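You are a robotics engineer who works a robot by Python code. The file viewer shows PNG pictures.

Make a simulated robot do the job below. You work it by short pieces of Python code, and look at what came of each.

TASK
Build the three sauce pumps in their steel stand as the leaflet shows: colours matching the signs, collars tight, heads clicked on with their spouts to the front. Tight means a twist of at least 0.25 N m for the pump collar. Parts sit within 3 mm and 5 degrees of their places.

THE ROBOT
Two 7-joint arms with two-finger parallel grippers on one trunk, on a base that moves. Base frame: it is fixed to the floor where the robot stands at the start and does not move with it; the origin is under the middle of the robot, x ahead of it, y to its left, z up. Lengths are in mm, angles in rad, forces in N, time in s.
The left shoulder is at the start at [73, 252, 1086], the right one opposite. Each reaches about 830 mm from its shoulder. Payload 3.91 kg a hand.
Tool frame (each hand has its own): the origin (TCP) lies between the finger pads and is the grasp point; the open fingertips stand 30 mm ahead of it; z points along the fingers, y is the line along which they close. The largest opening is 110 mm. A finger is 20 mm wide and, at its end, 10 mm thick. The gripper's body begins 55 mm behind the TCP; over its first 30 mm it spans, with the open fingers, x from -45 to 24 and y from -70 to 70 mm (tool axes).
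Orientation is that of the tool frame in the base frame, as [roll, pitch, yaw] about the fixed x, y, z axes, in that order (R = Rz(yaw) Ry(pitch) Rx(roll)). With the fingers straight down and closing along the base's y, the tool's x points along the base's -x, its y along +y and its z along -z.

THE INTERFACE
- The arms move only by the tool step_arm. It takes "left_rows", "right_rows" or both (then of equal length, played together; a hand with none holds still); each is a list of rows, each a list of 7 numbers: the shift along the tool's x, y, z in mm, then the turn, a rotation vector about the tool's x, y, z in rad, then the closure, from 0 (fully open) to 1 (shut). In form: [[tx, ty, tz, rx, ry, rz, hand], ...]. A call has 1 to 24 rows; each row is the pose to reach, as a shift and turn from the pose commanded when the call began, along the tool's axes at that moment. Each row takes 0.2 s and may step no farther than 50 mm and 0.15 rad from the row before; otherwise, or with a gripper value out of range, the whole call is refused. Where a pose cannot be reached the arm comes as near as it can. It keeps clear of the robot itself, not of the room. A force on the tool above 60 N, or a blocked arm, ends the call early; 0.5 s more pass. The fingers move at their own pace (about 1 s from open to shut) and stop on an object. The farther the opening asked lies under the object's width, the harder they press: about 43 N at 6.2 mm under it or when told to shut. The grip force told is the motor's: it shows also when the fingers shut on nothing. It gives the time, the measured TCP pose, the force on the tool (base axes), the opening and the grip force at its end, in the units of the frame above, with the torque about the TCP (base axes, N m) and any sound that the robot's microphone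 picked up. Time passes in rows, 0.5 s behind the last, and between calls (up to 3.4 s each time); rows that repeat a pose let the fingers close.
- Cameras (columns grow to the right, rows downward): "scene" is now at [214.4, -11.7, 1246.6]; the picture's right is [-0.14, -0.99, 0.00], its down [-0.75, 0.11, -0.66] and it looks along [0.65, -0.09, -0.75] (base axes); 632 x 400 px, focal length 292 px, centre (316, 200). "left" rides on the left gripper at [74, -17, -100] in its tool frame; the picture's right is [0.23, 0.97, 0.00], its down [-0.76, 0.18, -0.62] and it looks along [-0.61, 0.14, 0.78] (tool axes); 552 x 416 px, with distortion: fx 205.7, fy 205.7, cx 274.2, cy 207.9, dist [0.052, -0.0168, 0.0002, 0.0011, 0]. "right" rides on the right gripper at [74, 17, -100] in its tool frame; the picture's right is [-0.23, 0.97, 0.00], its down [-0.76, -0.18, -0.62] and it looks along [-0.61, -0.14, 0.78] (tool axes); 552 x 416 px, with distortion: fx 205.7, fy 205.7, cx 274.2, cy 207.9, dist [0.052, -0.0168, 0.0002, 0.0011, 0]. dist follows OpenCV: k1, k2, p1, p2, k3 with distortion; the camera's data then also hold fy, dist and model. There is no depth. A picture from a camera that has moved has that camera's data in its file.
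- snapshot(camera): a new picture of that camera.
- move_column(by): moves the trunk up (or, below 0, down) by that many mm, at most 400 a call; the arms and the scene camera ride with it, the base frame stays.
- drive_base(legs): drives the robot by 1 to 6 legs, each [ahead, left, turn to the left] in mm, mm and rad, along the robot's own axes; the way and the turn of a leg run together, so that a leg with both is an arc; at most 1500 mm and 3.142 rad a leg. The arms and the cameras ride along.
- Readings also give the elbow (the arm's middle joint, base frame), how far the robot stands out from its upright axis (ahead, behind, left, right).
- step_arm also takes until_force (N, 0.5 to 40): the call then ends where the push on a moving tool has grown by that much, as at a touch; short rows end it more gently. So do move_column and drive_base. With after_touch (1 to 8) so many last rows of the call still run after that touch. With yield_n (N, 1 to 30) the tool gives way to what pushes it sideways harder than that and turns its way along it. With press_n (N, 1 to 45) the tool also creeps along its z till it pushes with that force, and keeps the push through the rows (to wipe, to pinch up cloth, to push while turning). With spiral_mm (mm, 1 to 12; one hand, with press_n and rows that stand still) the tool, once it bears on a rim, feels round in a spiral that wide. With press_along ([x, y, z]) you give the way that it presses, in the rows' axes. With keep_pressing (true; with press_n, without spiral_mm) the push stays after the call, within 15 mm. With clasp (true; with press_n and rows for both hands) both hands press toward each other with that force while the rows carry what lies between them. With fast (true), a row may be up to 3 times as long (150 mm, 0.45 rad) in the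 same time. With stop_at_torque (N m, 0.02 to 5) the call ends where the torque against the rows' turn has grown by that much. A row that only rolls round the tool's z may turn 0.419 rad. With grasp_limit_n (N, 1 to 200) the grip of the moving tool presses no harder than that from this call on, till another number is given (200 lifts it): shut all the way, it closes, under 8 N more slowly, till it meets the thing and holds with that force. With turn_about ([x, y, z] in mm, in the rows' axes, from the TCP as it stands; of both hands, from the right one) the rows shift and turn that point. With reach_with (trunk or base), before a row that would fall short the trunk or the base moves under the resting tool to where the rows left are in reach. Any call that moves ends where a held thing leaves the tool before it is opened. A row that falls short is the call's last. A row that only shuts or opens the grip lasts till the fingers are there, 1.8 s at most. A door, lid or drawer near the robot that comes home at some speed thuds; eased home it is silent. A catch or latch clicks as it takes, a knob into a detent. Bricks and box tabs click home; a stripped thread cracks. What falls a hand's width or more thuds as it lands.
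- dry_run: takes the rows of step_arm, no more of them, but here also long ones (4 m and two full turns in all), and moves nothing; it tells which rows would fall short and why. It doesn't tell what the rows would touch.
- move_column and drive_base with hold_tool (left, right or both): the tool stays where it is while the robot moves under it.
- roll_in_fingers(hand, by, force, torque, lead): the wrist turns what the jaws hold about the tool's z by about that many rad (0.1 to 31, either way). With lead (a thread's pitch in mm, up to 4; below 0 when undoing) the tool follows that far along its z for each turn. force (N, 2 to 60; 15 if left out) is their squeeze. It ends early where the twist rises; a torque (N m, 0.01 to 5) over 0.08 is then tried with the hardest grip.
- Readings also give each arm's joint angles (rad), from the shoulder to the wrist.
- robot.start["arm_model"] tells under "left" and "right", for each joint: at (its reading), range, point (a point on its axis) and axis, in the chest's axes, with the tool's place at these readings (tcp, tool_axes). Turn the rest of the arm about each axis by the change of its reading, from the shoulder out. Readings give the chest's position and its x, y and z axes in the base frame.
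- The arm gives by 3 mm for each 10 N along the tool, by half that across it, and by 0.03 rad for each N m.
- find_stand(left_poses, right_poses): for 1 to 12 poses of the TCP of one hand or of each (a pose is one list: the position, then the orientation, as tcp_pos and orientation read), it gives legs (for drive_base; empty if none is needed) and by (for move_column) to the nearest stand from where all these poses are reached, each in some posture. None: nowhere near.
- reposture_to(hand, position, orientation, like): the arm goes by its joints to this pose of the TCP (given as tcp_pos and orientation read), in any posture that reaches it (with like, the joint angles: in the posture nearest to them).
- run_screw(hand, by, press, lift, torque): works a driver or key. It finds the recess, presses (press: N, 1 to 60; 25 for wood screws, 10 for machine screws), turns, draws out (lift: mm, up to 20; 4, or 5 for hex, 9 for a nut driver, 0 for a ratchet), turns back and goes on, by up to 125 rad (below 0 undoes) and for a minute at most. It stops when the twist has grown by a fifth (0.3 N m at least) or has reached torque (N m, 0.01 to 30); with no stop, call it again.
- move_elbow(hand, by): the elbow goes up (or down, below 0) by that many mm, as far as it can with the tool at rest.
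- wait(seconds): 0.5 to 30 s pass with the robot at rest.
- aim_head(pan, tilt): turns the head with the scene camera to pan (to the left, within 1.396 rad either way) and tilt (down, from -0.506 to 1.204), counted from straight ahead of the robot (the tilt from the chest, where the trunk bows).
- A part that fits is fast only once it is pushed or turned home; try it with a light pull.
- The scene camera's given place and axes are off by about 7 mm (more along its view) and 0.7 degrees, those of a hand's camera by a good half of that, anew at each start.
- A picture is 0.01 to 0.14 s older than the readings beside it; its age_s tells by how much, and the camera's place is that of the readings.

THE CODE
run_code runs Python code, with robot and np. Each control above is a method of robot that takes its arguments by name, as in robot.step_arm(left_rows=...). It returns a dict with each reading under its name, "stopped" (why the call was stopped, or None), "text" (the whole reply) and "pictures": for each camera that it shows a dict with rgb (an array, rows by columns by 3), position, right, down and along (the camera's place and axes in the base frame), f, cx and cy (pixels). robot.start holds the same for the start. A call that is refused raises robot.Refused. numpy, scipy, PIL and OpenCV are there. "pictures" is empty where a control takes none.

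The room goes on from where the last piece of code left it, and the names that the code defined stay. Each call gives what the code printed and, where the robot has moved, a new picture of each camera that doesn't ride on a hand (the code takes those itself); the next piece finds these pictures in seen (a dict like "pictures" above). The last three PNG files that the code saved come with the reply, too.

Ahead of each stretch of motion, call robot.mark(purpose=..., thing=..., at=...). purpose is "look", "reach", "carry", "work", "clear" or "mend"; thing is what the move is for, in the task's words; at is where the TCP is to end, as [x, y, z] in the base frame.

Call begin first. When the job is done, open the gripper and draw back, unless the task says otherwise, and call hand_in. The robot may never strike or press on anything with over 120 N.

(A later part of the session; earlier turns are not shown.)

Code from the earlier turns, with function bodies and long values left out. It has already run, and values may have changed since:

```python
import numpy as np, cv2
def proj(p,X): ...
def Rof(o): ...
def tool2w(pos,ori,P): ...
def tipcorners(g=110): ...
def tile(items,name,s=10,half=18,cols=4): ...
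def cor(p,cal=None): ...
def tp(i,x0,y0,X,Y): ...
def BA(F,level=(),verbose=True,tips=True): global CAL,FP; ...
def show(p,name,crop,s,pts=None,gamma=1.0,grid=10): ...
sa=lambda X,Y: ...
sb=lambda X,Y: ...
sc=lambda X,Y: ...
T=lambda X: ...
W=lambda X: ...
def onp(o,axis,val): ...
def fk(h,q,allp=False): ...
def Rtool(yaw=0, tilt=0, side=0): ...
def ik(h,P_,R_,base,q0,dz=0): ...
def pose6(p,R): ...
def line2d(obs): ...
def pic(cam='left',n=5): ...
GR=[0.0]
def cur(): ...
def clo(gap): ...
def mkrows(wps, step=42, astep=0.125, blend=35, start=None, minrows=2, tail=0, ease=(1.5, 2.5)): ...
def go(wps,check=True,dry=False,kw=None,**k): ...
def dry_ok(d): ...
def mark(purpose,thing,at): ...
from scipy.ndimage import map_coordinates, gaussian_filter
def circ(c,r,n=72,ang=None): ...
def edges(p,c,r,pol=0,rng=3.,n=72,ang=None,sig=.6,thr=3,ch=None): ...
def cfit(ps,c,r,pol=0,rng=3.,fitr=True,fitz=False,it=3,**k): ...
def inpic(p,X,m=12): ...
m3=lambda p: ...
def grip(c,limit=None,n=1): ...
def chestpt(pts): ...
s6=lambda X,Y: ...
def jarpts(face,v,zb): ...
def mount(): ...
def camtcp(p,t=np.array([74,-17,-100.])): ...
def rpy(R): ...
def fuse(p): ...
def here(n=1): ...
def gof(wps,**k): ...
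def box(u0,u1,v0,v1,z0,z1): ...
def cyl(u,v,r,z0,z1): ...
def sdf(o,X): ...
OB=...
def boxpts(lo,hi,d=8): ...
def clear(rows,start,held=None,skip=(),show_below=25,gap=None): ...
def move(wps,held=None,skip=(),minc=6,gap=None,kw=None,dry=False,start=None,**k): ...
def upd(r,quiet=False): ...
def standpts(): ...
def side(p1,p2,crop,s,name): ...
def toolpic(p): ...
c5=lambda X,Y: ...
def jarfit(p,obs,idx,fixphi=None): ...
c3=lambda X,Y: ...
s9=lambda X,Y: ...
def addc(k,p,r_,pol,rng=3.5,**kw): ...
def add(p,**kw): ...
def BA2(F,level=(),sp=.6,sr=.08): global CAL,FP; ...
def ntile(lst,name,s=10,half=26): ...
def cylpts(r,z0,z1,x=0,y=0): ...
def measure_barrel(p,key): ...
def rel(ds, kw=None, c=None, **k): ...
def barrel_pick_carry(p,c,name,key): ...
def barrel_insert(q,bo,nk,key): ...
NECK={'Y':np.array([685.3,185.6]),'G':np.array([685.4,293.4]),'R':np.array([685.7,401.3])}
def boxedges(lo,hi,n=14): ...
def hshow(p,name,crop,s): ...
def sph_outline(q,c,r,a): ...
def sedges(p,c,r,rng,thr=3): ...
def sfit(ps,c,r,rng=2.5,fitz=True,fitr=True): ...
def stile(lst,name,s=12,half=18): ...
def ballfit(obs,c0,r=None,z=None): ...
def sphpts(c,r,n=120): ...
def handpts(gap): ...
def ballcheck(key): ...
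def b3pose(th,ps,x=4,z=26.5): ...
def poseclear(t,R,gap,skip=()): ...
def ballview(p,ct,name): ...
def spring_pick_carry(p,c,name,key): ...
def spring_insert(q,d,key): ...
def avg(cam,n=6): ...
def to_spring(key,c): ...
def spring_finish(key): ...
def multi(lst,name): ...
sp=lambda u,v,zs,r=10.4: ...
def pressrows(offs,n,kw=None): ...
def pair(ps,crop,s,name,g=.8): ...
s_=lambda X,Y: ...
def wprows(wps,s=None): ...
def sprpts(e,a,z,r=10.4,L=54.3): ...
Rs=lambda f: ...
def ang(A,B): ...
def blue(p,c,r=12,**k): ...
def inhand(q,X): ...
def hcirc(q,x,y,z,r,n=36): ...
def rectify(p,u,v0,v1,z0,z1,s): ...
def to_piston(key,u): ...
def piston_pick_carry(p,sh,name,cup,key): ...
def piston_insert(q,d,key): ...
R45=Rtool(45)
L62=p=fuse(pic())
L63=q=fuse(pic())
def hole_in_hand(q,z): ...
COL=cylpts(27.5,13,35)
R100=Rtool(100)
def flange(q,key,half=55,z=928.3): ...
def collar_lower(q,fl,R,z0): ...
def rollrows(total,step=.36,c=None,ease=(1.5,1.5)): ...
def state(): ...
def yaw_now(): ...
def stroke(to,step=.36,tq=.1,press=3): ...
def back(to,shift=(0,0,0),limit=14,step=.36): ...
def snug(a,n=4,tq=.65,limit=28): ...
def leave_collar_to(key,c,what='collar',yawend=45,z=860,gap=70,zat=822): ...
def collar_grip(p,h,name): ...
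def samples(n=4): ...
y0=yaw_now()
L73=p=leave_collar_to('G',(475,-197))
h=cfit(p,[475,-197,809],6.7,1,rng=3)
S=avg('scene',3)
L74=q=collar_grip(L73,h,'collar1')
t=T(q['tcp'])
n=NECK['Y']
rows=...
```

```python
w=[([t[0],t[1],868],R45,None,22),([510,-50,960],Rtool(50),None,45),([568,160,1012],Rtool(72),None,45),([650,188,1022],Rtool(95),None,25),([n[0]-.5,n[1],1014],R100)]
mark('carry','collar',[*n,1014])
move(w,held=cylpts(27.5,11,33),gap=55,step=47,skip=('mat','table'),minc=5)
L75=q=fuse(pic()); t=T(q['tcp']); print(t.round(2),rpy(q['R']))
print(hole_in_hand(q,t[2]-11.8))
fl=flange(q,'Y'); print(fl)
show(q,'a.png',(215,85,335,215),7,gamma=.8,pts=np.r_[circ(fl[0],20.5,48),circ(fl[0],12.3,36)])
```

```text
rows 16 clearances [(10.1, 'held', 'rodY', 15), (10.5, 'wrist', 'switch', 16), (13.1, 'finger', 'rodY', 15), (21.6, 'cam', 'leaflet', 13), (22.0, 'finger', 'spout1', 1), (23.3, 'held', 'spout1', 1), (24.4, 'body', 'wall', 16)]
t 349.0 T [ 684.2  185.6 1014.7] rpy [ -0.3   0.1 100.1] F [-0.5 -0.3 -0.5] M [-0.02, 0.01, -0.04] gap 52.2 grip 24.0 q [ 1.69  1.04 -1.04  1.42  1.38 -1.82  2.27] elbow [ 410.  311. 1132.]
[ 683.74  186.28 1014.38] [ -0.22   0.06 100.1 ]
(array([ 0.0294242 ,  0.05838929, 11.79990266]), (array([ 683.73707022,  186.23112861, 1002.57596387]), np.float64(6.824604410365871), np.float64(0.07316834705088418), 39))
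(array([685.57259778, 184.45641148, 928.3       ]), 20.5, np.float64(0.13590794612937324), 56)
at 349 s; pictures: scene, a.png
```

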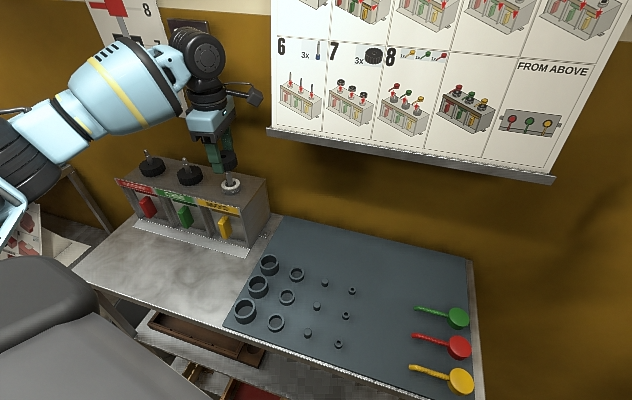

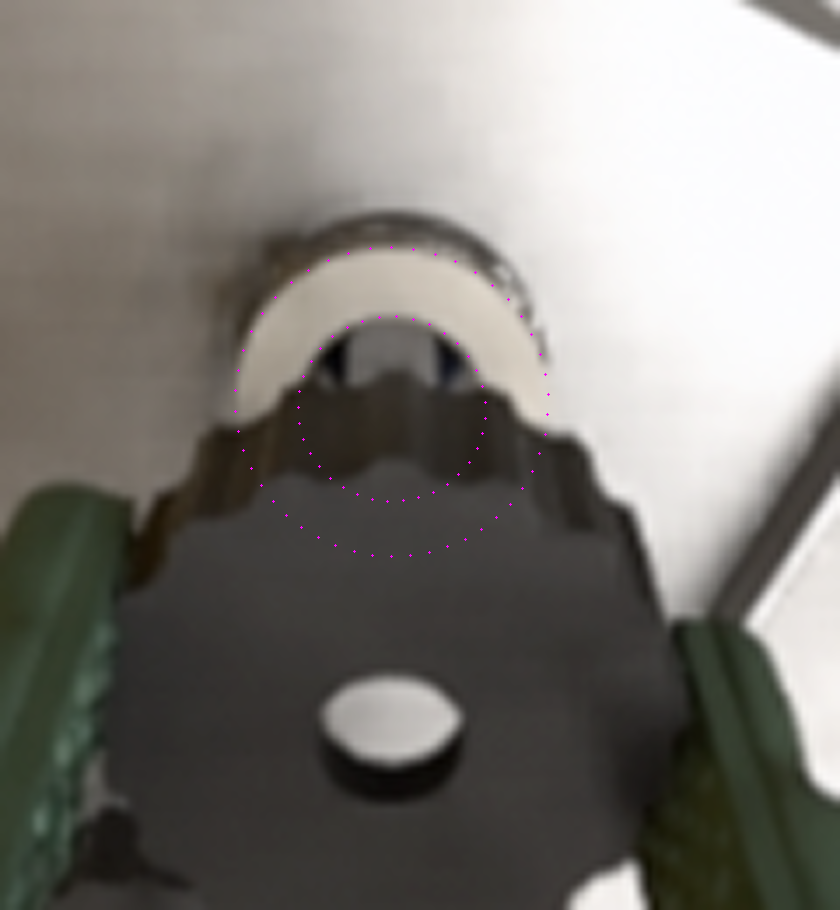

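```python
fl=(np.array([685.3,185.5,928.3]),)
L76=q=collar_lower(L75,fl,R100,952); t=T(q['tcp']); z=t[2]
if 955.5<z<960:
    mark('work','collar',[*NECK['Y'],955])
    r=stroke(-130,step=.36,tq=.12,press=5)
    q=fuse(pic()); show(q,'b.png',(205,110,345,250),6,gamma=.7)
else:
    pts=np.r_[hcirc(q,0.0,0,11.8,6.8),hcirc(q,0,0,t[2]-974,3.3,18),hcirc(q,0,0,t[2]-962,6,24)]
    show(q,'b.png',(245,170,300,215),16,gamma=.7,pts=pts)
```

```text
t 352.5 T [684.3 184.8 957.8] rpy [ -0.    0.2 100. ] F [ 0.3 -0.3  1.1] M [-0.01, 0.01, -0.03] gap 52.2 grip 24.4 q [ 1.6   1.04 -1.09  1.42  1.36 -1.69  2.26] elbow [ 405.  311. 1116.]
   > stopped in row 15 (left hand): the force on the tool changed by as much as was asked; the commanded pose now lies on the row's line, as far along as the tool got
[684.78 184.7  958.05] [ -0.1    0.1  100.06]
t 355.8 T [684.9 184.8 955.9] rpy [  -0.1   -0.1 -130. ] F [-1.3  2.4  3.7] M [0.03, 0.1, 0.03] gap 52.2 grip 24.7 q [ 1.61  1.04 -1.12  1.41  1.37 -1.68 -1.75] elbow [ 407.  308. 1118.]
TCP [684.79 185.12 955.71] [  -0.04   -0.12 -129.91]
at 356 s; pictures: scene, a.png, b.png
```

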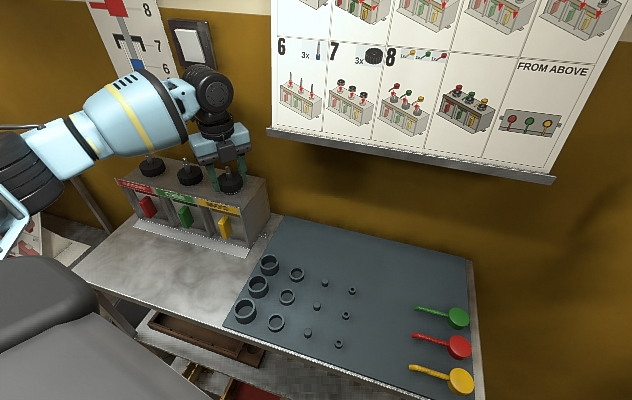

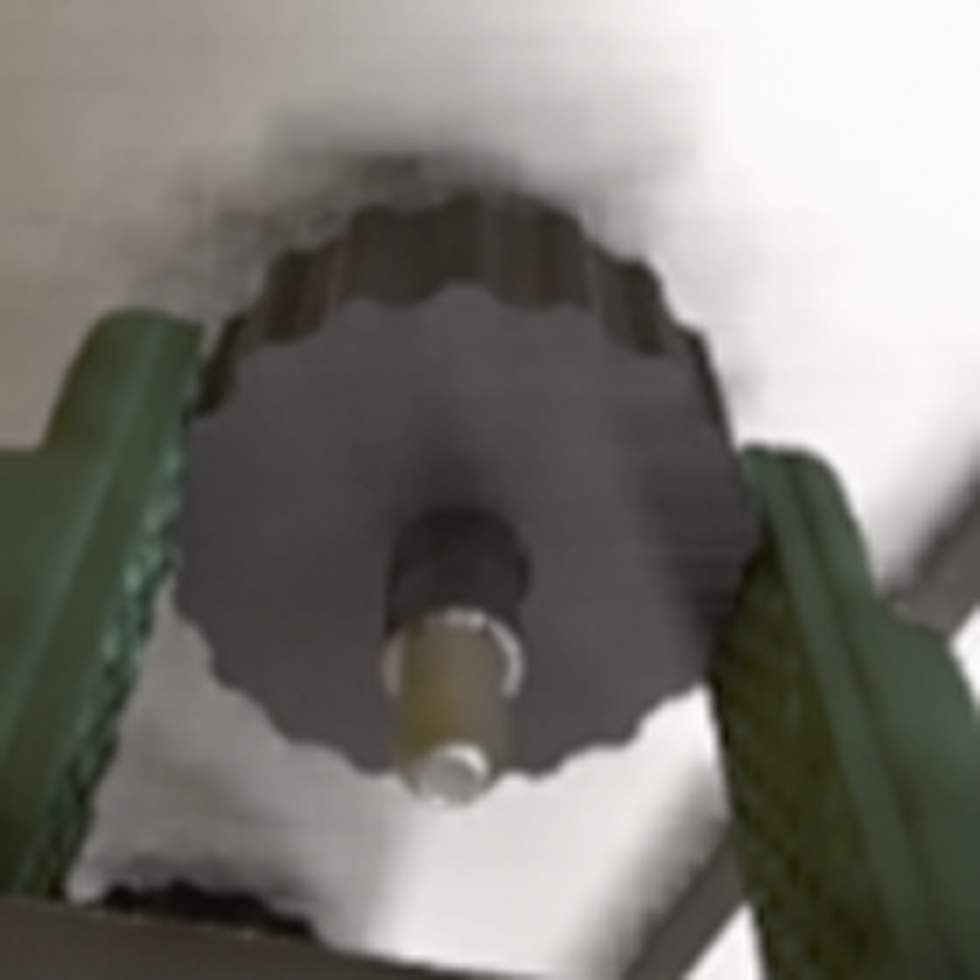

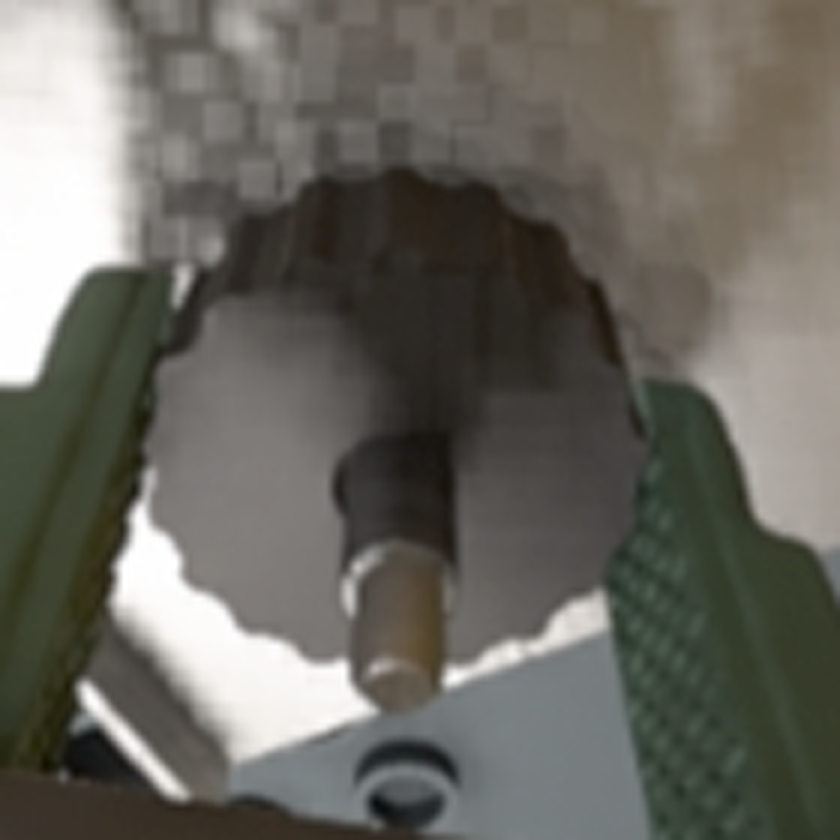

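```python
print(poseclear([*NECK['Y'],955],Rtool(105),64,skip=('rodY','neckY'))[:4])
mark('work','collar',[*NECK['Y'],948])
sh=(-0.1,0.4,1.6)
for i in range(3):
    back(105,sh)
    r=stroke(-130,step=.36 if i<2 else .3)
    if r['stopped']: break
    F=T(r['left_force']); sh=(float(np.clip(F[0]*.12,-.6,.6)),float(np.clip(F[1]*.12,-.6,.6)),0.9)
q=fuse(pic()); show(q,'a.png',(205,110,345,250),6,gamma=.7)
```

```text
[(11.8, 'wrist', 'switch'), (12.7, 'finger', 'sign'), (14.0, 'finger', 'stand'), (22.9, 'body', 'wall')]
t 360.3 T [685.2 184.8 955. ] rpy [  0.4   0.3 104.6] F [-1.7 -1.4  0.3] M [-0.01, 0.04, -0.01] gap 53.5 grip 12.2 q [ 1.48  1.   -0.89  1.41  1.28 -1.77  2.32] elbow [ 405.  303. 1092.]
t 363.6 T [685.7 184.8 952.2] rpy [  -0.1   -0.2 -129.8] F [-0.5  1.8  2.8] M [0.06, 0.0, 0.04] gap 53.5 grip 11.9 q [ 1.55  1.02 -1.02  1.41  1.33 -1.71 -1.76] elbow [ 406.  306. 1106.]
TCP [685.08 184.44 952.25] [  -0.06   -0.24 -129.85]
t 368.8 T [685.2 184.5 951.2] rpy [  0.    0.3 104.9] F [-2.6 -0.8  0.3] M [-0.01, 0.02, 0.04] gap 53.8 grip 12.4 q [ 1.36  0.93 -0.69  1.41  1.16 -1.85  2.29] elbow [ 405.  290. 1068.]
t 372.1 T [686.3 185.  948.7] rpy [  -0.3   -0.2 -130.1] F [-0.7  2.9  3.1] M [-0.17, -0.11, 0.05] gap 53.8 grip 11.6 q [ 1.49  1.   -0.93  1.4   1.28 -1.75 -1.78] elbow [ 404.  302. 1096.]
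TCP [685.69 184.91 948.43] [  -0.22   -0.23 -130.04]
t 376.9 T [686.2 184.5 948.5] rpy [  0.2   0.4 105.1] F [-2.8 -2.  -1.2] M [-0.03, 0.04, 0.01] gap 54.1 grip 12.2 q [ 1.36  0.94 -0.71  1.41  1.17 -1.83  2.3 ] elbow [ 406.  294. 1068.]
t 380.5 T [685.5 184.9 946.4] rpy [  -0.2   -0.1 -130.1] F [-4.2  1.1  2.9] M [0.08, 0.2, 0.03] gap 54.1 grip 12.2 q [ 1.49  1.   -0.94  1.41  1.29 -1.74 -1.78] elbow [ 403.  304. 1092.]
TCP [685.51 184.68 946.59] [  -0.08   -0.13 -130.1 ]
at 381 s; pictures: scene, a.png
```

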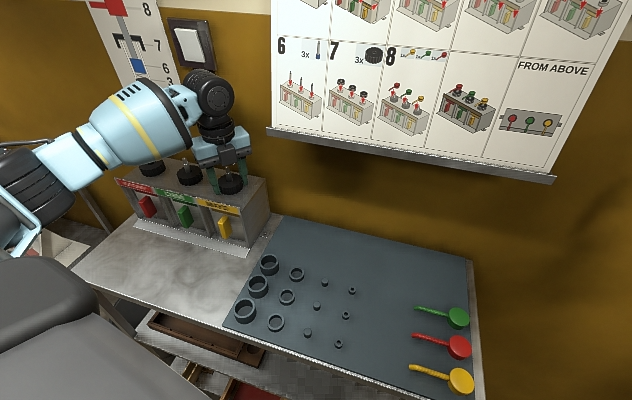

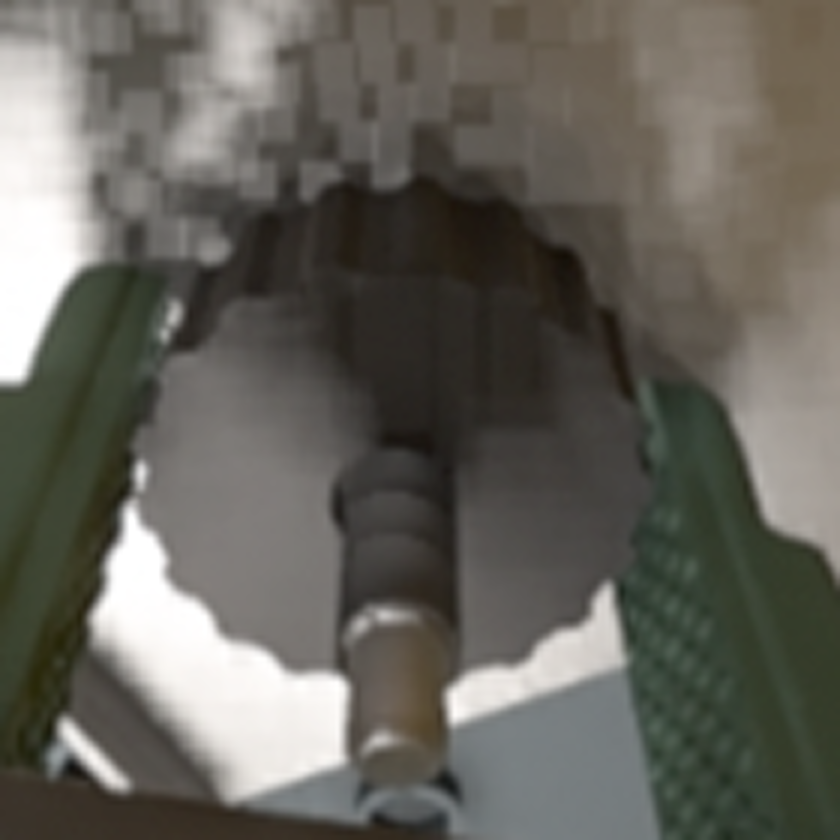

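```python
mark('work','collar',[*NECK['Y'],946])
back(98,(-0.6,0.1,1.8))
r=stroke(-110,step=.175)
if r['stopped']:
    y0=yaw_now()
    rows=[[0,0,0,0,0,0.135*k/6,1.0] for k in range(1,7)]
    r=upd(robot.step_arm(left_rows=rows,grasp_limit_n=28,stop_at_torque=1.0)); print('turned',y0-yaw_now())
    m=samples(1)
q=fuse(pic()); show(q,'a.png',(205,110,345,250),6,gamma=.7)
```

```text
t 384.9 T [684.8 184.7 947.4] rpy [ 0.3  0.3 98.2] F [-0.4 -0.8 -0.3] M [-0.03, 0.1, 0.05] gap 53.3 grip 12.5 q [ 1.33  0.92 -0.65  1.41  1.13 -1.86  2.16] elbow [ 404.  289. 1062.]
t 389.0 T [685.3 185.1 946. ] rpy [  0.1   0.1 -53.9] F [ 1.  -0.4  0.1] M [-0.01, -0.03, -0.2] gap 52.4 grip 11.6 q [ 1.42  0.98 -0.83  1.41  1.23 -1.78 -0.46] elbow [ 405.  301. 1085.]
   > stopped in row 18 (left hand): the torque grew by the amount asked; the commanded pose is now the measured one
TCP [685.65 185.15 945.59] [  0.07   0.08 -53.9 ]
t 390.7 T [685.3 185.1 946. ] rpy [ -0.    0.1 -60.2] F [-0.9 -0.6 -1. ] M [-0.01, -0.05, 0.69] gap 52.2 grip 24.7 q [ 1.42  0.98 -0.84  1.41  1.23 -1.77 -0.56] elbow [ 403.  301. 1083.]
turned 6.289999999999999
[[  0.04  -0.21   0.56  24.9  -60.41]]
at 391 s; pictures: scene, a.png
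```

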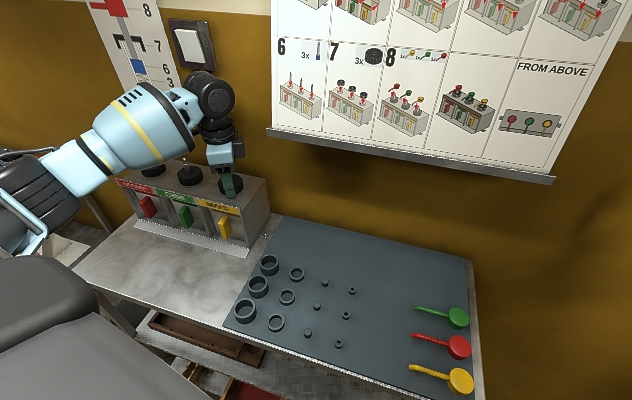

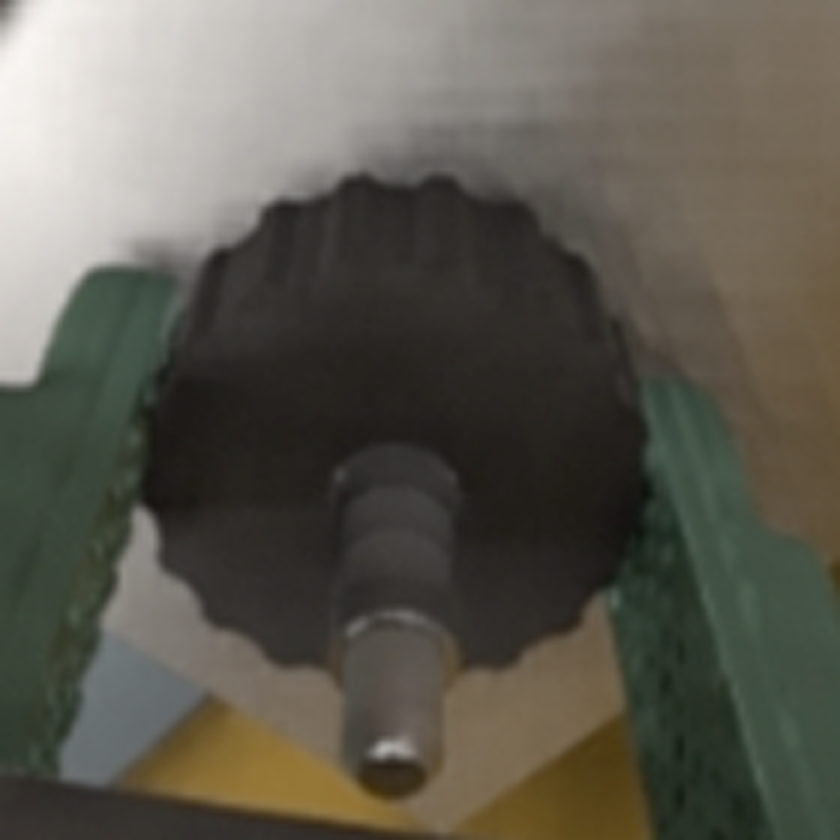

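```python
OB['neckY']=cyl(685.2,184.8,28,900,935)
S15=S=avg('scene',7); S['cam']='scene'; show(S,'a.png',(395,295,490,400),9,gamma=.8)
show(L73,'b.png',(40,0,330,150),4,gamma=.7)
show(L62,'c.png',(40,0,330,150),4,gamma=.7)
```

```text
at 391 s; pictures: a.png, b.png, c.png
```

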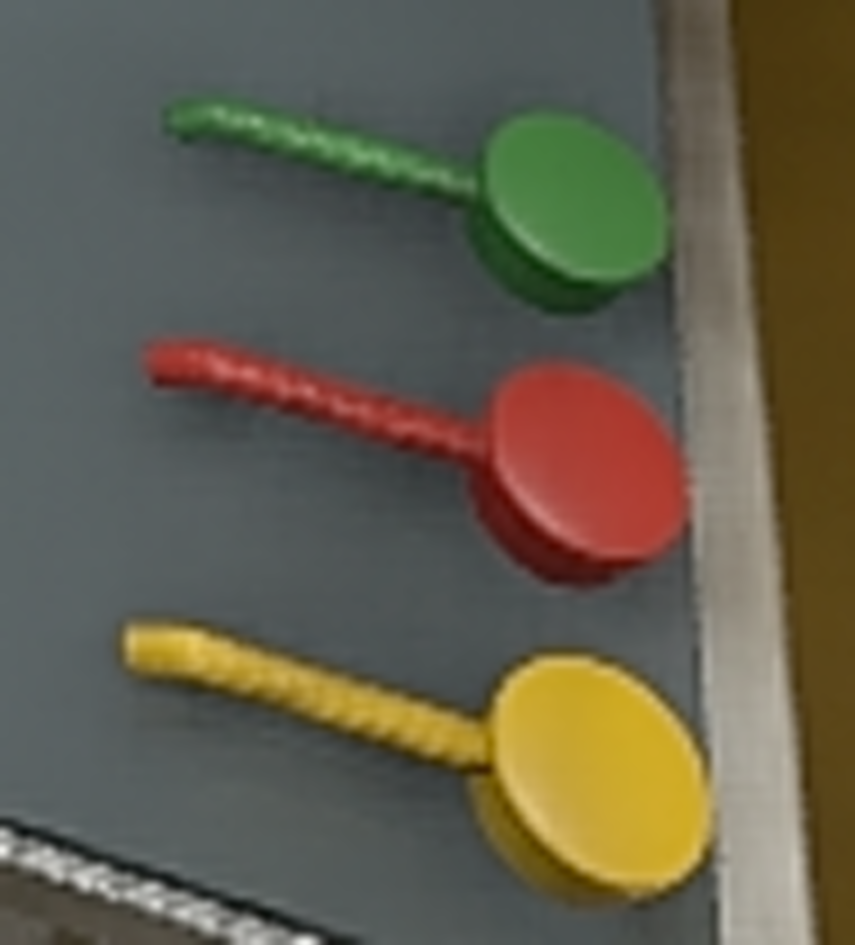

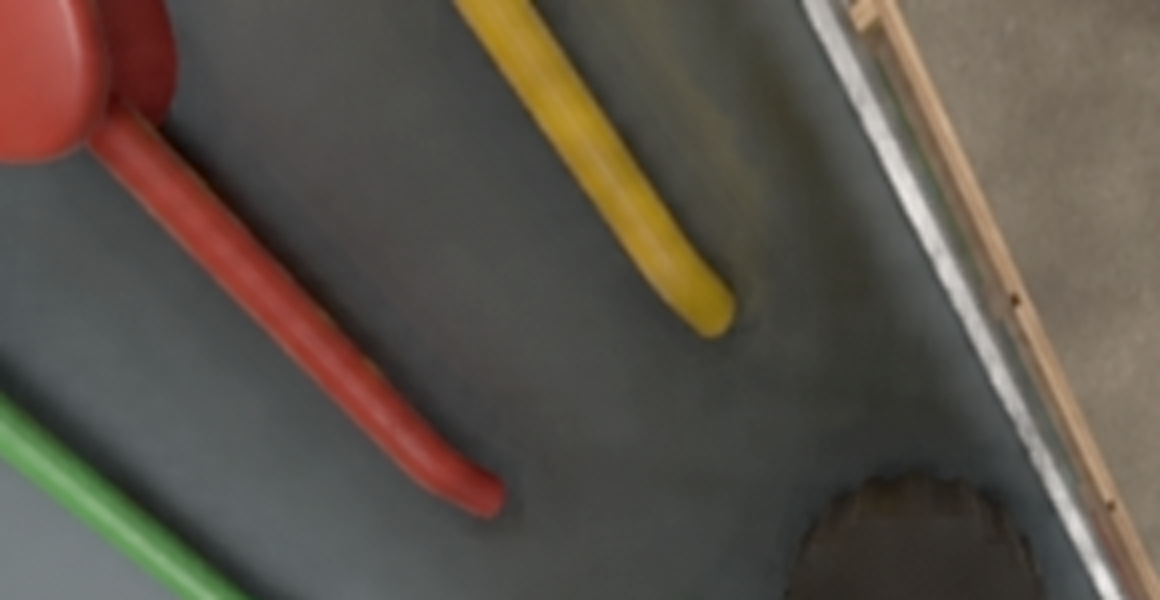

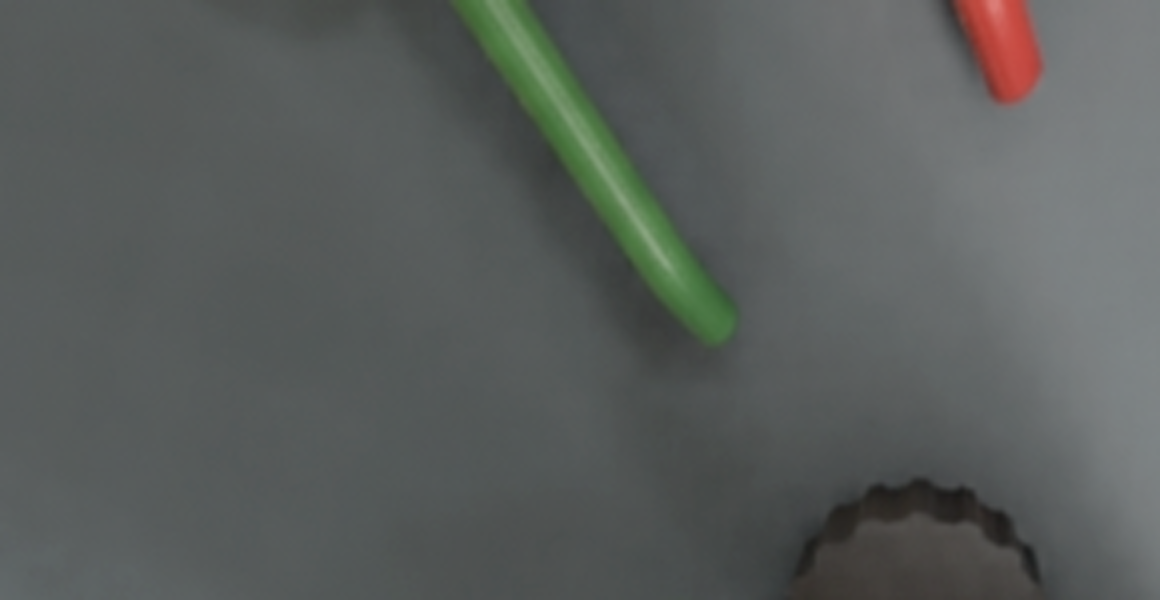

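```python
RP=Rtool(-50); RQ=Rtool(40)
print(poseclear([531.5,-340.3,822],RP,49,skip=('head2','mat','table')))
def leave_collar_to(key,c,what='collar',yawend=45,z=860,gap=70,zat=822):
    n=NECK[key]; mark('clear','collar',[*n,1012]); grip(clo(65))
    p,R=here(); y=rpy(R)[2]; ys=lambda f:Rtool(y+(yawend-y)*f)
    w=[([n[0]-1,n[1]-1,1012],ys(.06),None,12),([n[0]-55,n[1]-min(35,n[1]-170),1018],ys(.22),None,30),([min(575,c[0]+45),min(125,n[1]-60),1000],ys(.52),clo(gap),45),([c[0]+4,c[1]+55,910],ys(.92),None,40),([*c,z],ys(1),None)]
    mark('reach',what,[*c,zat])
    move(w,step=48,astep=.145,minc=2.5,start=(p,R))
    p=fuse(pic()); print(T(p['tcp']).round(1),rpy(p['R'])); return p
L77=p=leave_collar_to('Y',(531.5,-340.3),what='red head',yawend=-50,gap=52,z=858)
show(p,'a.png',(160,0,400,240),4,gamma=.8,pts=np.r_[circ([531.5,-340.3,806],20,48),circ([531.5,-340.3,788],17,48)])
S=avg('scene',3); S['cam']='scene'; show(S,'b.png',(105,120,285,260),6,gamma=.8)
```

```text
[(7.6, 'finger', 'head1'), (7.6, 'finger', 'spout2'), (8.1, 'finger', 'head3'), (17.3, 'finger', 'spout3'), (34.8, 'finger', 'spout1')]
t 391.7 T [685.3 184.9 946. ] rpy [ -0.    0.1 -61.4] F [-0.7  0.2  0.3] M [0.01, 0.0, -0.01] gap 65.1 grip 0.0 q [ 1.42  0.98 -0.84  1.41  1.23 -1.77 -0.58] elbow [ 403.  301. 1083.]
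rows 17 clearances [(5.0, 'finger', 'neckY', 1), (7.3, 'finger', 'rodY', 3), (8.3, 'finger', 'stand', 1), (10.0, 'wrist', 'switch', 1), (13.8, 'finger', 'sign', 1), (22.0, 'finger', 'head2', 17), (22.2, 'finger', 'head1', 17)]
t 395.5 T [ 530.1 -342.   858.5] rpy [  0.    0.1 -50.4] F [ 0.3 -0.2  0.1] M [0.01, 0.05, 0.02] gap 52.1 grip 0.0 q [ 1.58 -0.09 -1.4   1.18  1.13 -1.6   0.55] elbow [ 460.  -38. 1050.]
[ 530.1 -341.4  858.3] [  0.09   0.07 -50.29]
at 396 s; pictures: scene, a.png, b.png
```

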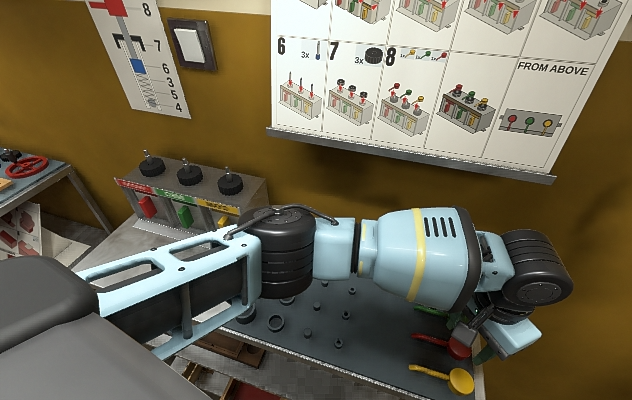

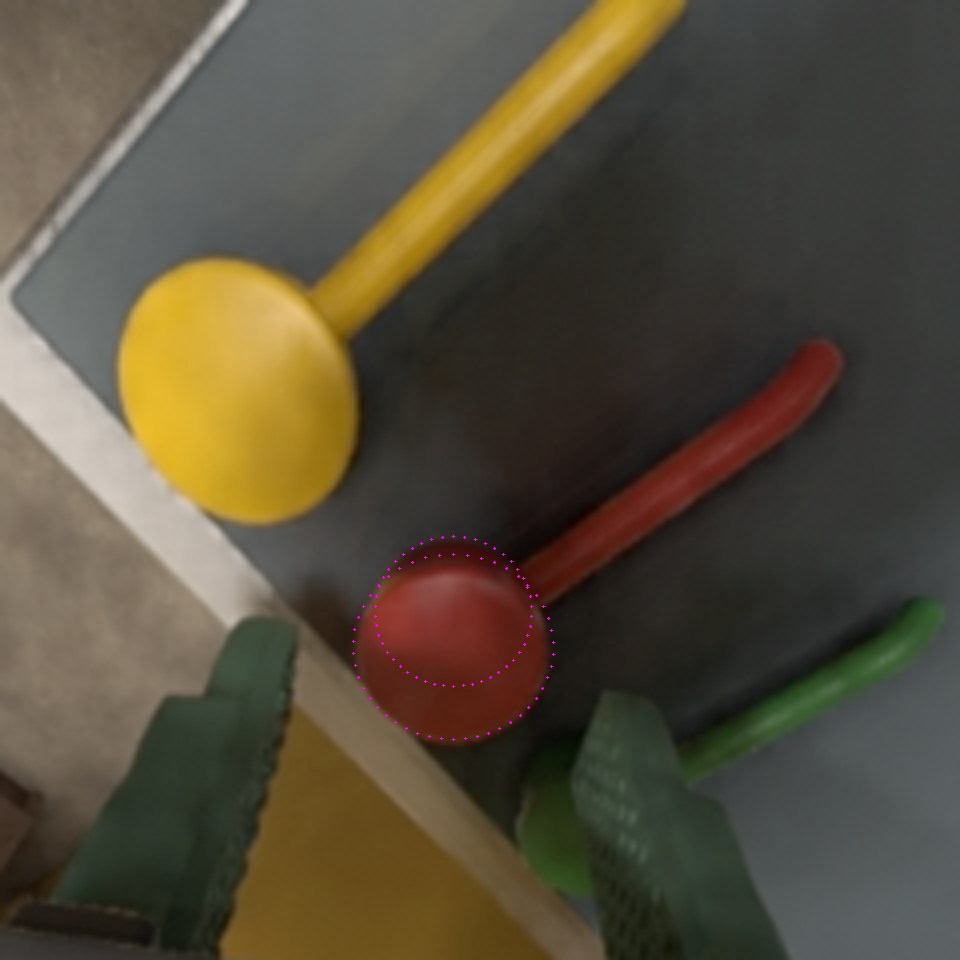

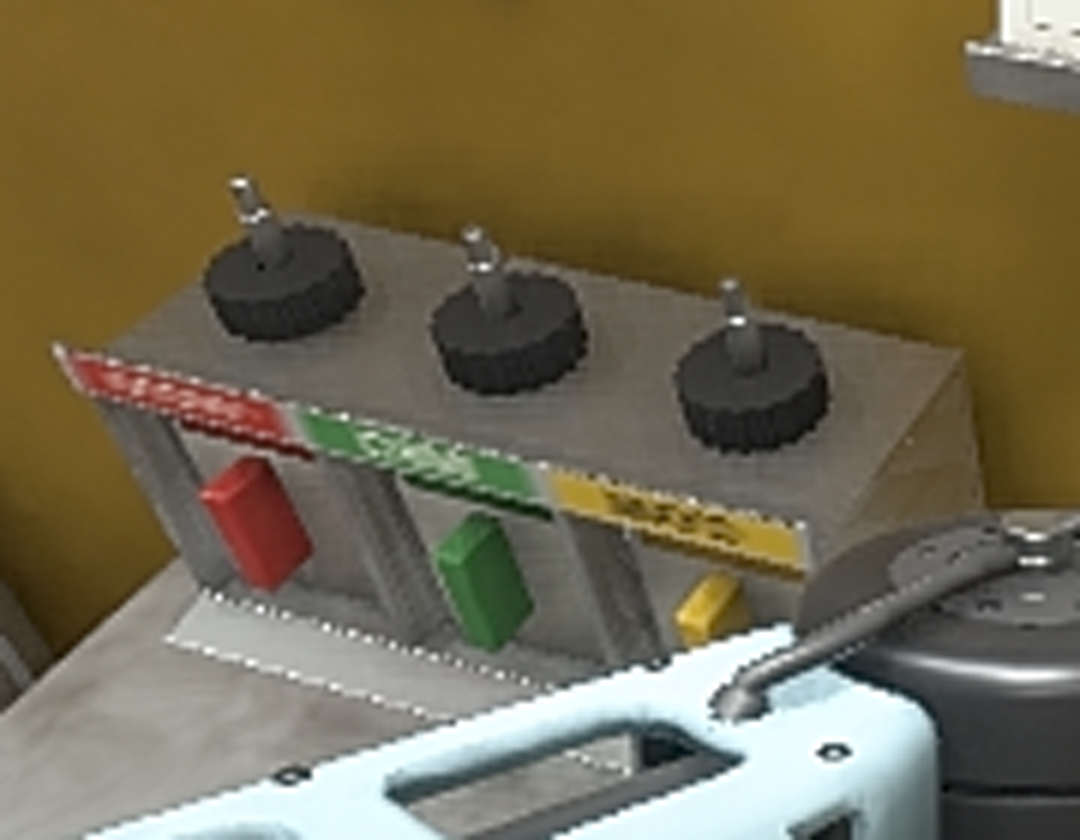

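```python
red=np.array([-1,.6,.4]); yel=np.array([-.6,-.4,1.]); grn=np.array([.6,-1,.4])
p=L77
a0=np.degrees(np.arctan2(*(T(p['position'])[:2]-[531.5,-340.3])[::-1])); print(a0)
for z in (804,806,808,810):
    print(z,'red',cfit(p,[531.5,-340.3,z],19.6,ch=red,rng=2.5,ang=a0+np.r_[65:296:4]),'\n   yel',cfit(p,[474.5,-340.3,z],19.6,ch=yel,rng=4,ang=np.r_[115:426:4]))
print('red 2 views',cfit([L77,L73],[531.5,-340.3,807],19.6,ch=red,rng=3,fitz=True,ang=np.r_[-60:60:4]))
for P in (L73,L74,L62,L63):
    print(proj(cor(P),W([531.5,-340.3,807])),proj(cor(P),W([474.5,-340.3,807])),proj(cor(P),W([588.5,-340.3,807])))
show(L73,'a.png',(0,0,110,70),10,gamma=.8,pts=np.r_[circ([531.5,-340.3,807],19.6,72),circ([531.5,-340.3,788],17,72)])
show(L77,'b.png',(240,120,320,195),12,gamma=.7)
print('body foot',cfit(p,[531.5,-340.3,788],17,ch=red,rng=2,fitr=False,ang=a0+np.r_[-25:40:3]))
```

```text
144.04803323545138
804 red (array([ 533.43574956, -341.91972029,  804.        ]), np.float64(19.26380749328882), np.float64(0.16449916884936383), 58) 
   yel (array([ 474.90604841, -341.67525445,  804.        ]), np.float64(19.24171576454829), np.float64(0.08037308095529773), 78)
806 red (array([ 532.63750997, -341.30180874,  806.        ]), np.float64(19.01093909612729), np.float64(0.16652263006096124), 58) 
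   yel (array([ 474.8681299, -341.0587392,  806.       ]), np.float64(18.990966937736168), np.float64(0.0803978106170323), 78)
808 red (array([ 531.83664476, -340.67988459,  808.        ]), np.float64(18.761578496788765), np.float64(0.16624846295410986), 58) 
   yel (array([ 474.83062168, -340.44221488,  808.        ]), np.float64(18.74054445094371), np.float64(0.08050114323890946), 78)
810 red (array([ 531.03862935, -340.06198318,  810.        ]), np.float64(18.509780735728278), np.float64(0.1658886611710187), 58) 
   yel (array([ 474.79347114, -339.8254632 ,  810.        ]), np.float64(18.490133780090492), np.float64(0.08034120420696092), 78)
red 2 views (array([ 532.74974785, -341.51352361,  806.49318095]), np.float64(18.7533763995483), np.float64(0.0734463149568379), 46)
[[23.91299615 -3.83007546]] [[ 89.54701192 -97.30721787]] [[-19.52560934  66.6914241 ]]
[[-44.40601694  -0.74812112]] [[  47.78238969 -100.64355554]] [[-83.72396861  86.67902292]]
[[ 199.05325383 -166.04129243]] [[203.14315181 985.62163042]] [[ 88.1351518  -97.84015753]]
[[316.60187331 378.16555319]] [[-4535.88110571 42844.32079679]] [[  45.39591194 -102.66448737]]
body foot (array([ 532.07543567, -340.7630944 ,  788.        ]), 17, np.float64(0.07408543599695838), 22)
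at 396 s; pictures: a.png, b.png
```

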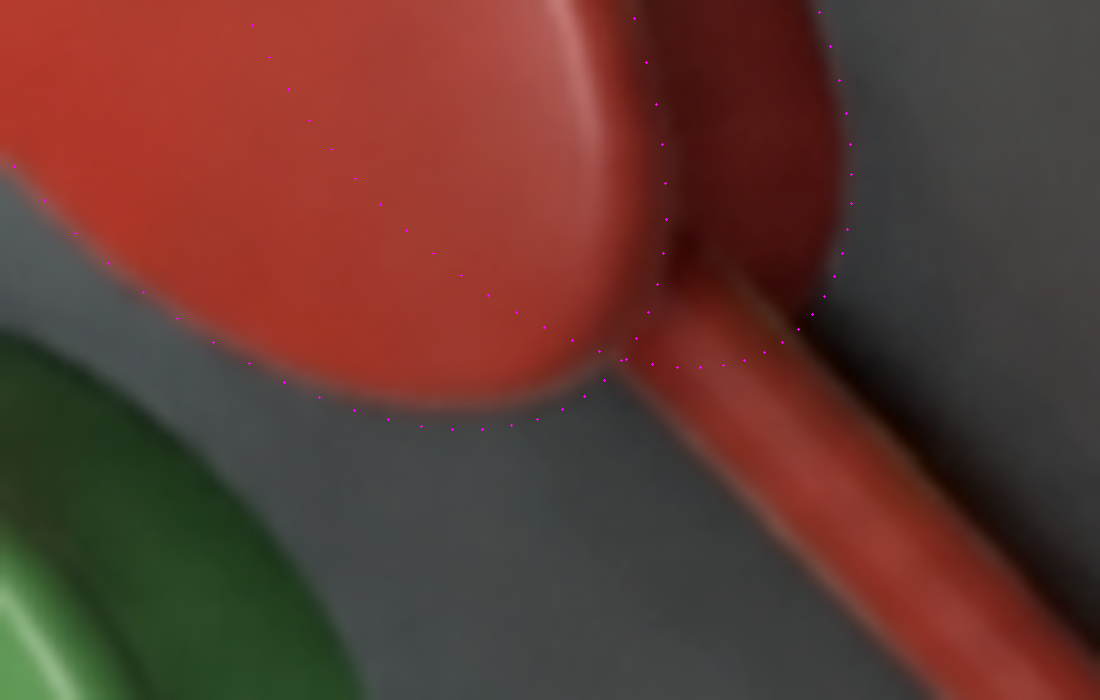

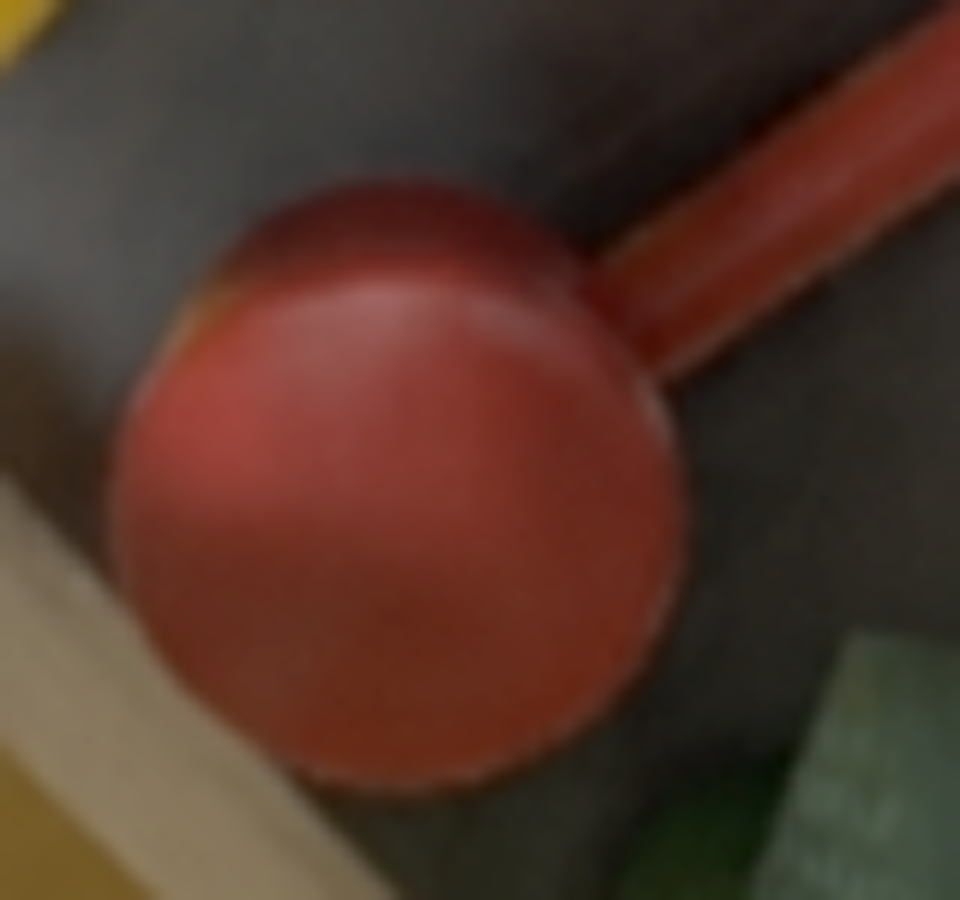

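```python
def capfit(q,c,ch,z=808.5,r=18.7,fitr=False,lo=70,hi=291):
    a0=np.degrees(np.arctan2(*(T(q['position'])[:2]-np.array(c[:2]))[::-1]))
    return cfit(q,[c[0],c[1],z],r,ch=ch,rng=3,fitr=fitr,ang=a0+np.r_[lo:hi:4])
def head_down(p,c,ch,name):
    move([([c[0],c[1],822.5],RP,clo(48))],start=(p['tcp'],p['R']),skip=(name,'mat','table'),step=18,minc=3,kw=dict(until_force=8))
    q=fuse(pic()); t=T(q['tcp']); f=capfit(q,t,ch,fitr=True,lo=100,hi=261); o=q['R'].T@(W(f[0])-q['tcp']); print(t.round(1),rpy(q['R']),f,o)
    f=capfit(q,t,ch,lo=100,hi=261); o=q['R'].T@(W(f[0])-q['tcp']); print(f,o)
    show(q,'a.png',(205,30,435,240),4,gamma=.7,pts=circ(f[0],18.7,48))
    return q,o
L78,o=head_down(L77,(531.6,-340.5),red,'head2')
```

```text
rows 4 clearances [(7.3, 'finger', 'spout2', 4), (7.4, 'finger', 'head1', 2), (8.1, 'finger', 'head3', 2), (17.8, 'finger', 'spout3', 4)]
t 397.4 T [ 530.8 -339.5  822.5] rpy [ -0.2   0.2 -50. ] F [0.2 0.8 0.8] M [-0.02, 0.01, -0.02] gap 48.5 grip 0.1 q [ 1.53 -0.1  -1.42  1.13  1.09 -1.54  0.52] elbow [ 453.  -42. 1036.]
[ 531.3 -339.3  822.5] [ -0.09   0.1  -50.06] (array([ 532.29796863, -339.26525317,  808.5       ]), np.float64(18.446675900773172), np.float64(0.08833747728289514), 41) [-0.64902895  0.83761058 14.02587404]
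(array([ 532.01178379, -339.08393643,  808.5       ]), 18.7, np.float64(0.13141786067581715), 41) [-0.32628553  0.7345878  14.02659384]
at 397 s; pictures: scene, a.png
```

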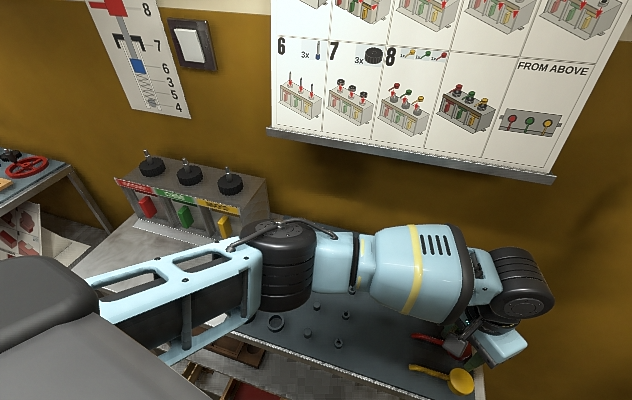

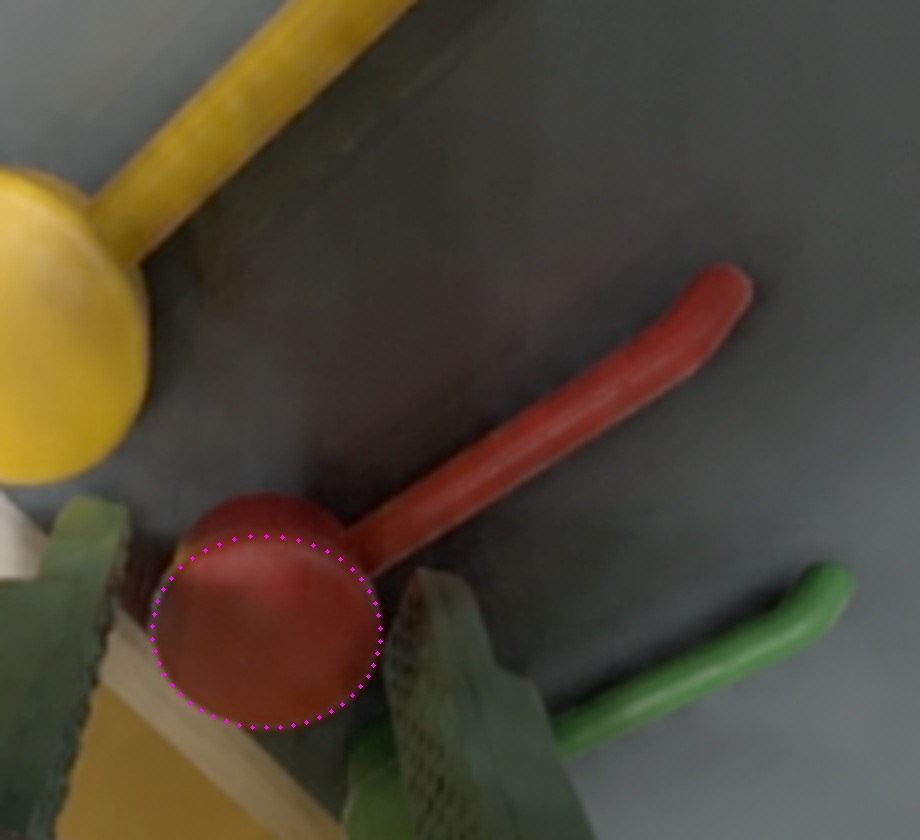

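```python
def head_grip(o,ch,name):
    r=upd(robot.step_arm(left_rows=[[float(o[0]),float(o[1]),0,0,0,0,1.0]],grasp_limit_n=36)); GR[0]=1.0
    OB.pop(name); OB.pop(name.replace('head','spout'))
    q=fuse(pic()); t=T(q['tcp']); f=capfit(q,t,ch,lo=125,hi=236); o=q['R'].T@(W(f[0])-q['tcp']); print(t.round(1),rpy(q['R']),f,o)
    return q,o
def spoutdir(q,c,z,ch,a0,dist=np.r_[26:76:3.]):
    # centre line of the spout, from its two edges, on the level plane at height z; returns heading (deg, table frame) and points
    Q=cor(q); im=np.stack([gaussian_filter(q['rgb'][...,k].astype(float),.6) for k in range(3)],-1)@(-np.array(ch))
    e=np.array([np.cos(np.radians(a0)),np.sin(np.radians(a0)),0]); nn=np.array([-e[1],e[0],0]); s=np.arange(-12,12.01,.1); P=[]
    for d in dist:
        X=np.array([c[0],c[1],z])+d*e+s[:,None]*nn; U=proj(Q,W(X))
        if U.min()<1 or U[:,0].max()>im.shape[1]-2 or U[:,1].max()>im.shape[0]-2: continue
        v=map_coordinates(im,[U[:,1],U[:,0]],order=1); g=v[10:]-v[:-10]
        a,b=s[5:-5][np.argmax(g)],s[5:-5][np.argmin(g)]
        if 5<b-a<14: P.append((d,(a+b)/2,b-a))
    P=np.array(P); k=np.polyfit(P[:,0],P[:,1],1)
    return round(a0+np.degrees(np.arctan(k[0])),2),round(k[1],2),round(np.median(P[:,2]),1),len(P)
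for z in (799,801,803): print(z,spoutdir(L78,(532.1,-339.1),z,red,90),spoutdir(L77,(531.6,-340.5),z,red,90),spoutdir(L77,(474.8,-340.3),z,yel,90))
L79,oh=head_grip(o,red,'head2'); q=L79; t=T(q['tcp'])
c=T(inhand(q,oh)); print(spoutdir(q,c,801,red,90))
show(q,'a.png',(205,30,435,240),4,gamma=.7,pts=hcirc(q,*oh,18.7))
```

```text
799 (np.float64(90.31), np.float64(-0.95), np.float64(9.1), 17) (np.float64(90.21), np.float64(-0.78), np.float64(8.8), 17) (np.float64(89.83), np.float64(0.0), np.float64(7.9), 12)
801 (np.float64(90.26), np.float64(0.05), np.float64(8.9), 17) (np.float64(90.16), np.float64(0.05), np.float64(8.7), 17) (np.float64(89.79), np.float64(0.06), np.float64(7.8), 12)
803 (np.float64(90.42), np.float64(0.91), np.float64(8.8), 17) (np.float64(90.11), np.float64(0.85), np.float64(8.6), 17) (np.float64(89.77), np.float64(0.12), np.float64(7.7), 11)
t 398.2 T [ 532.2 -338.4  822.2] rpy [ -0.    0.1 -49.8] F [-0.6 -0.1 -0.4] M [-0.01, -0.01, -0.02] gap 36.3 grip 34.4 q [ 1.53 -0.1  -1.42  1.12  1.09 -1.54  0.52] elbow [ 453.  -42. 1036.]
[ 531.6 -338.8  822.7] [ -0.     0.12 -49.69] (array([ 532.31113657, -339.10779134,  808.5       ]), 18.7, np.float64(0.08548849326944305), 27) [-0.74620217  0.30652417 14.16574168]
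(np.float64(90.42), np.float64(0.28), np.float64(9.0), 17)
at 398 s; pictures: scene, a.png
```

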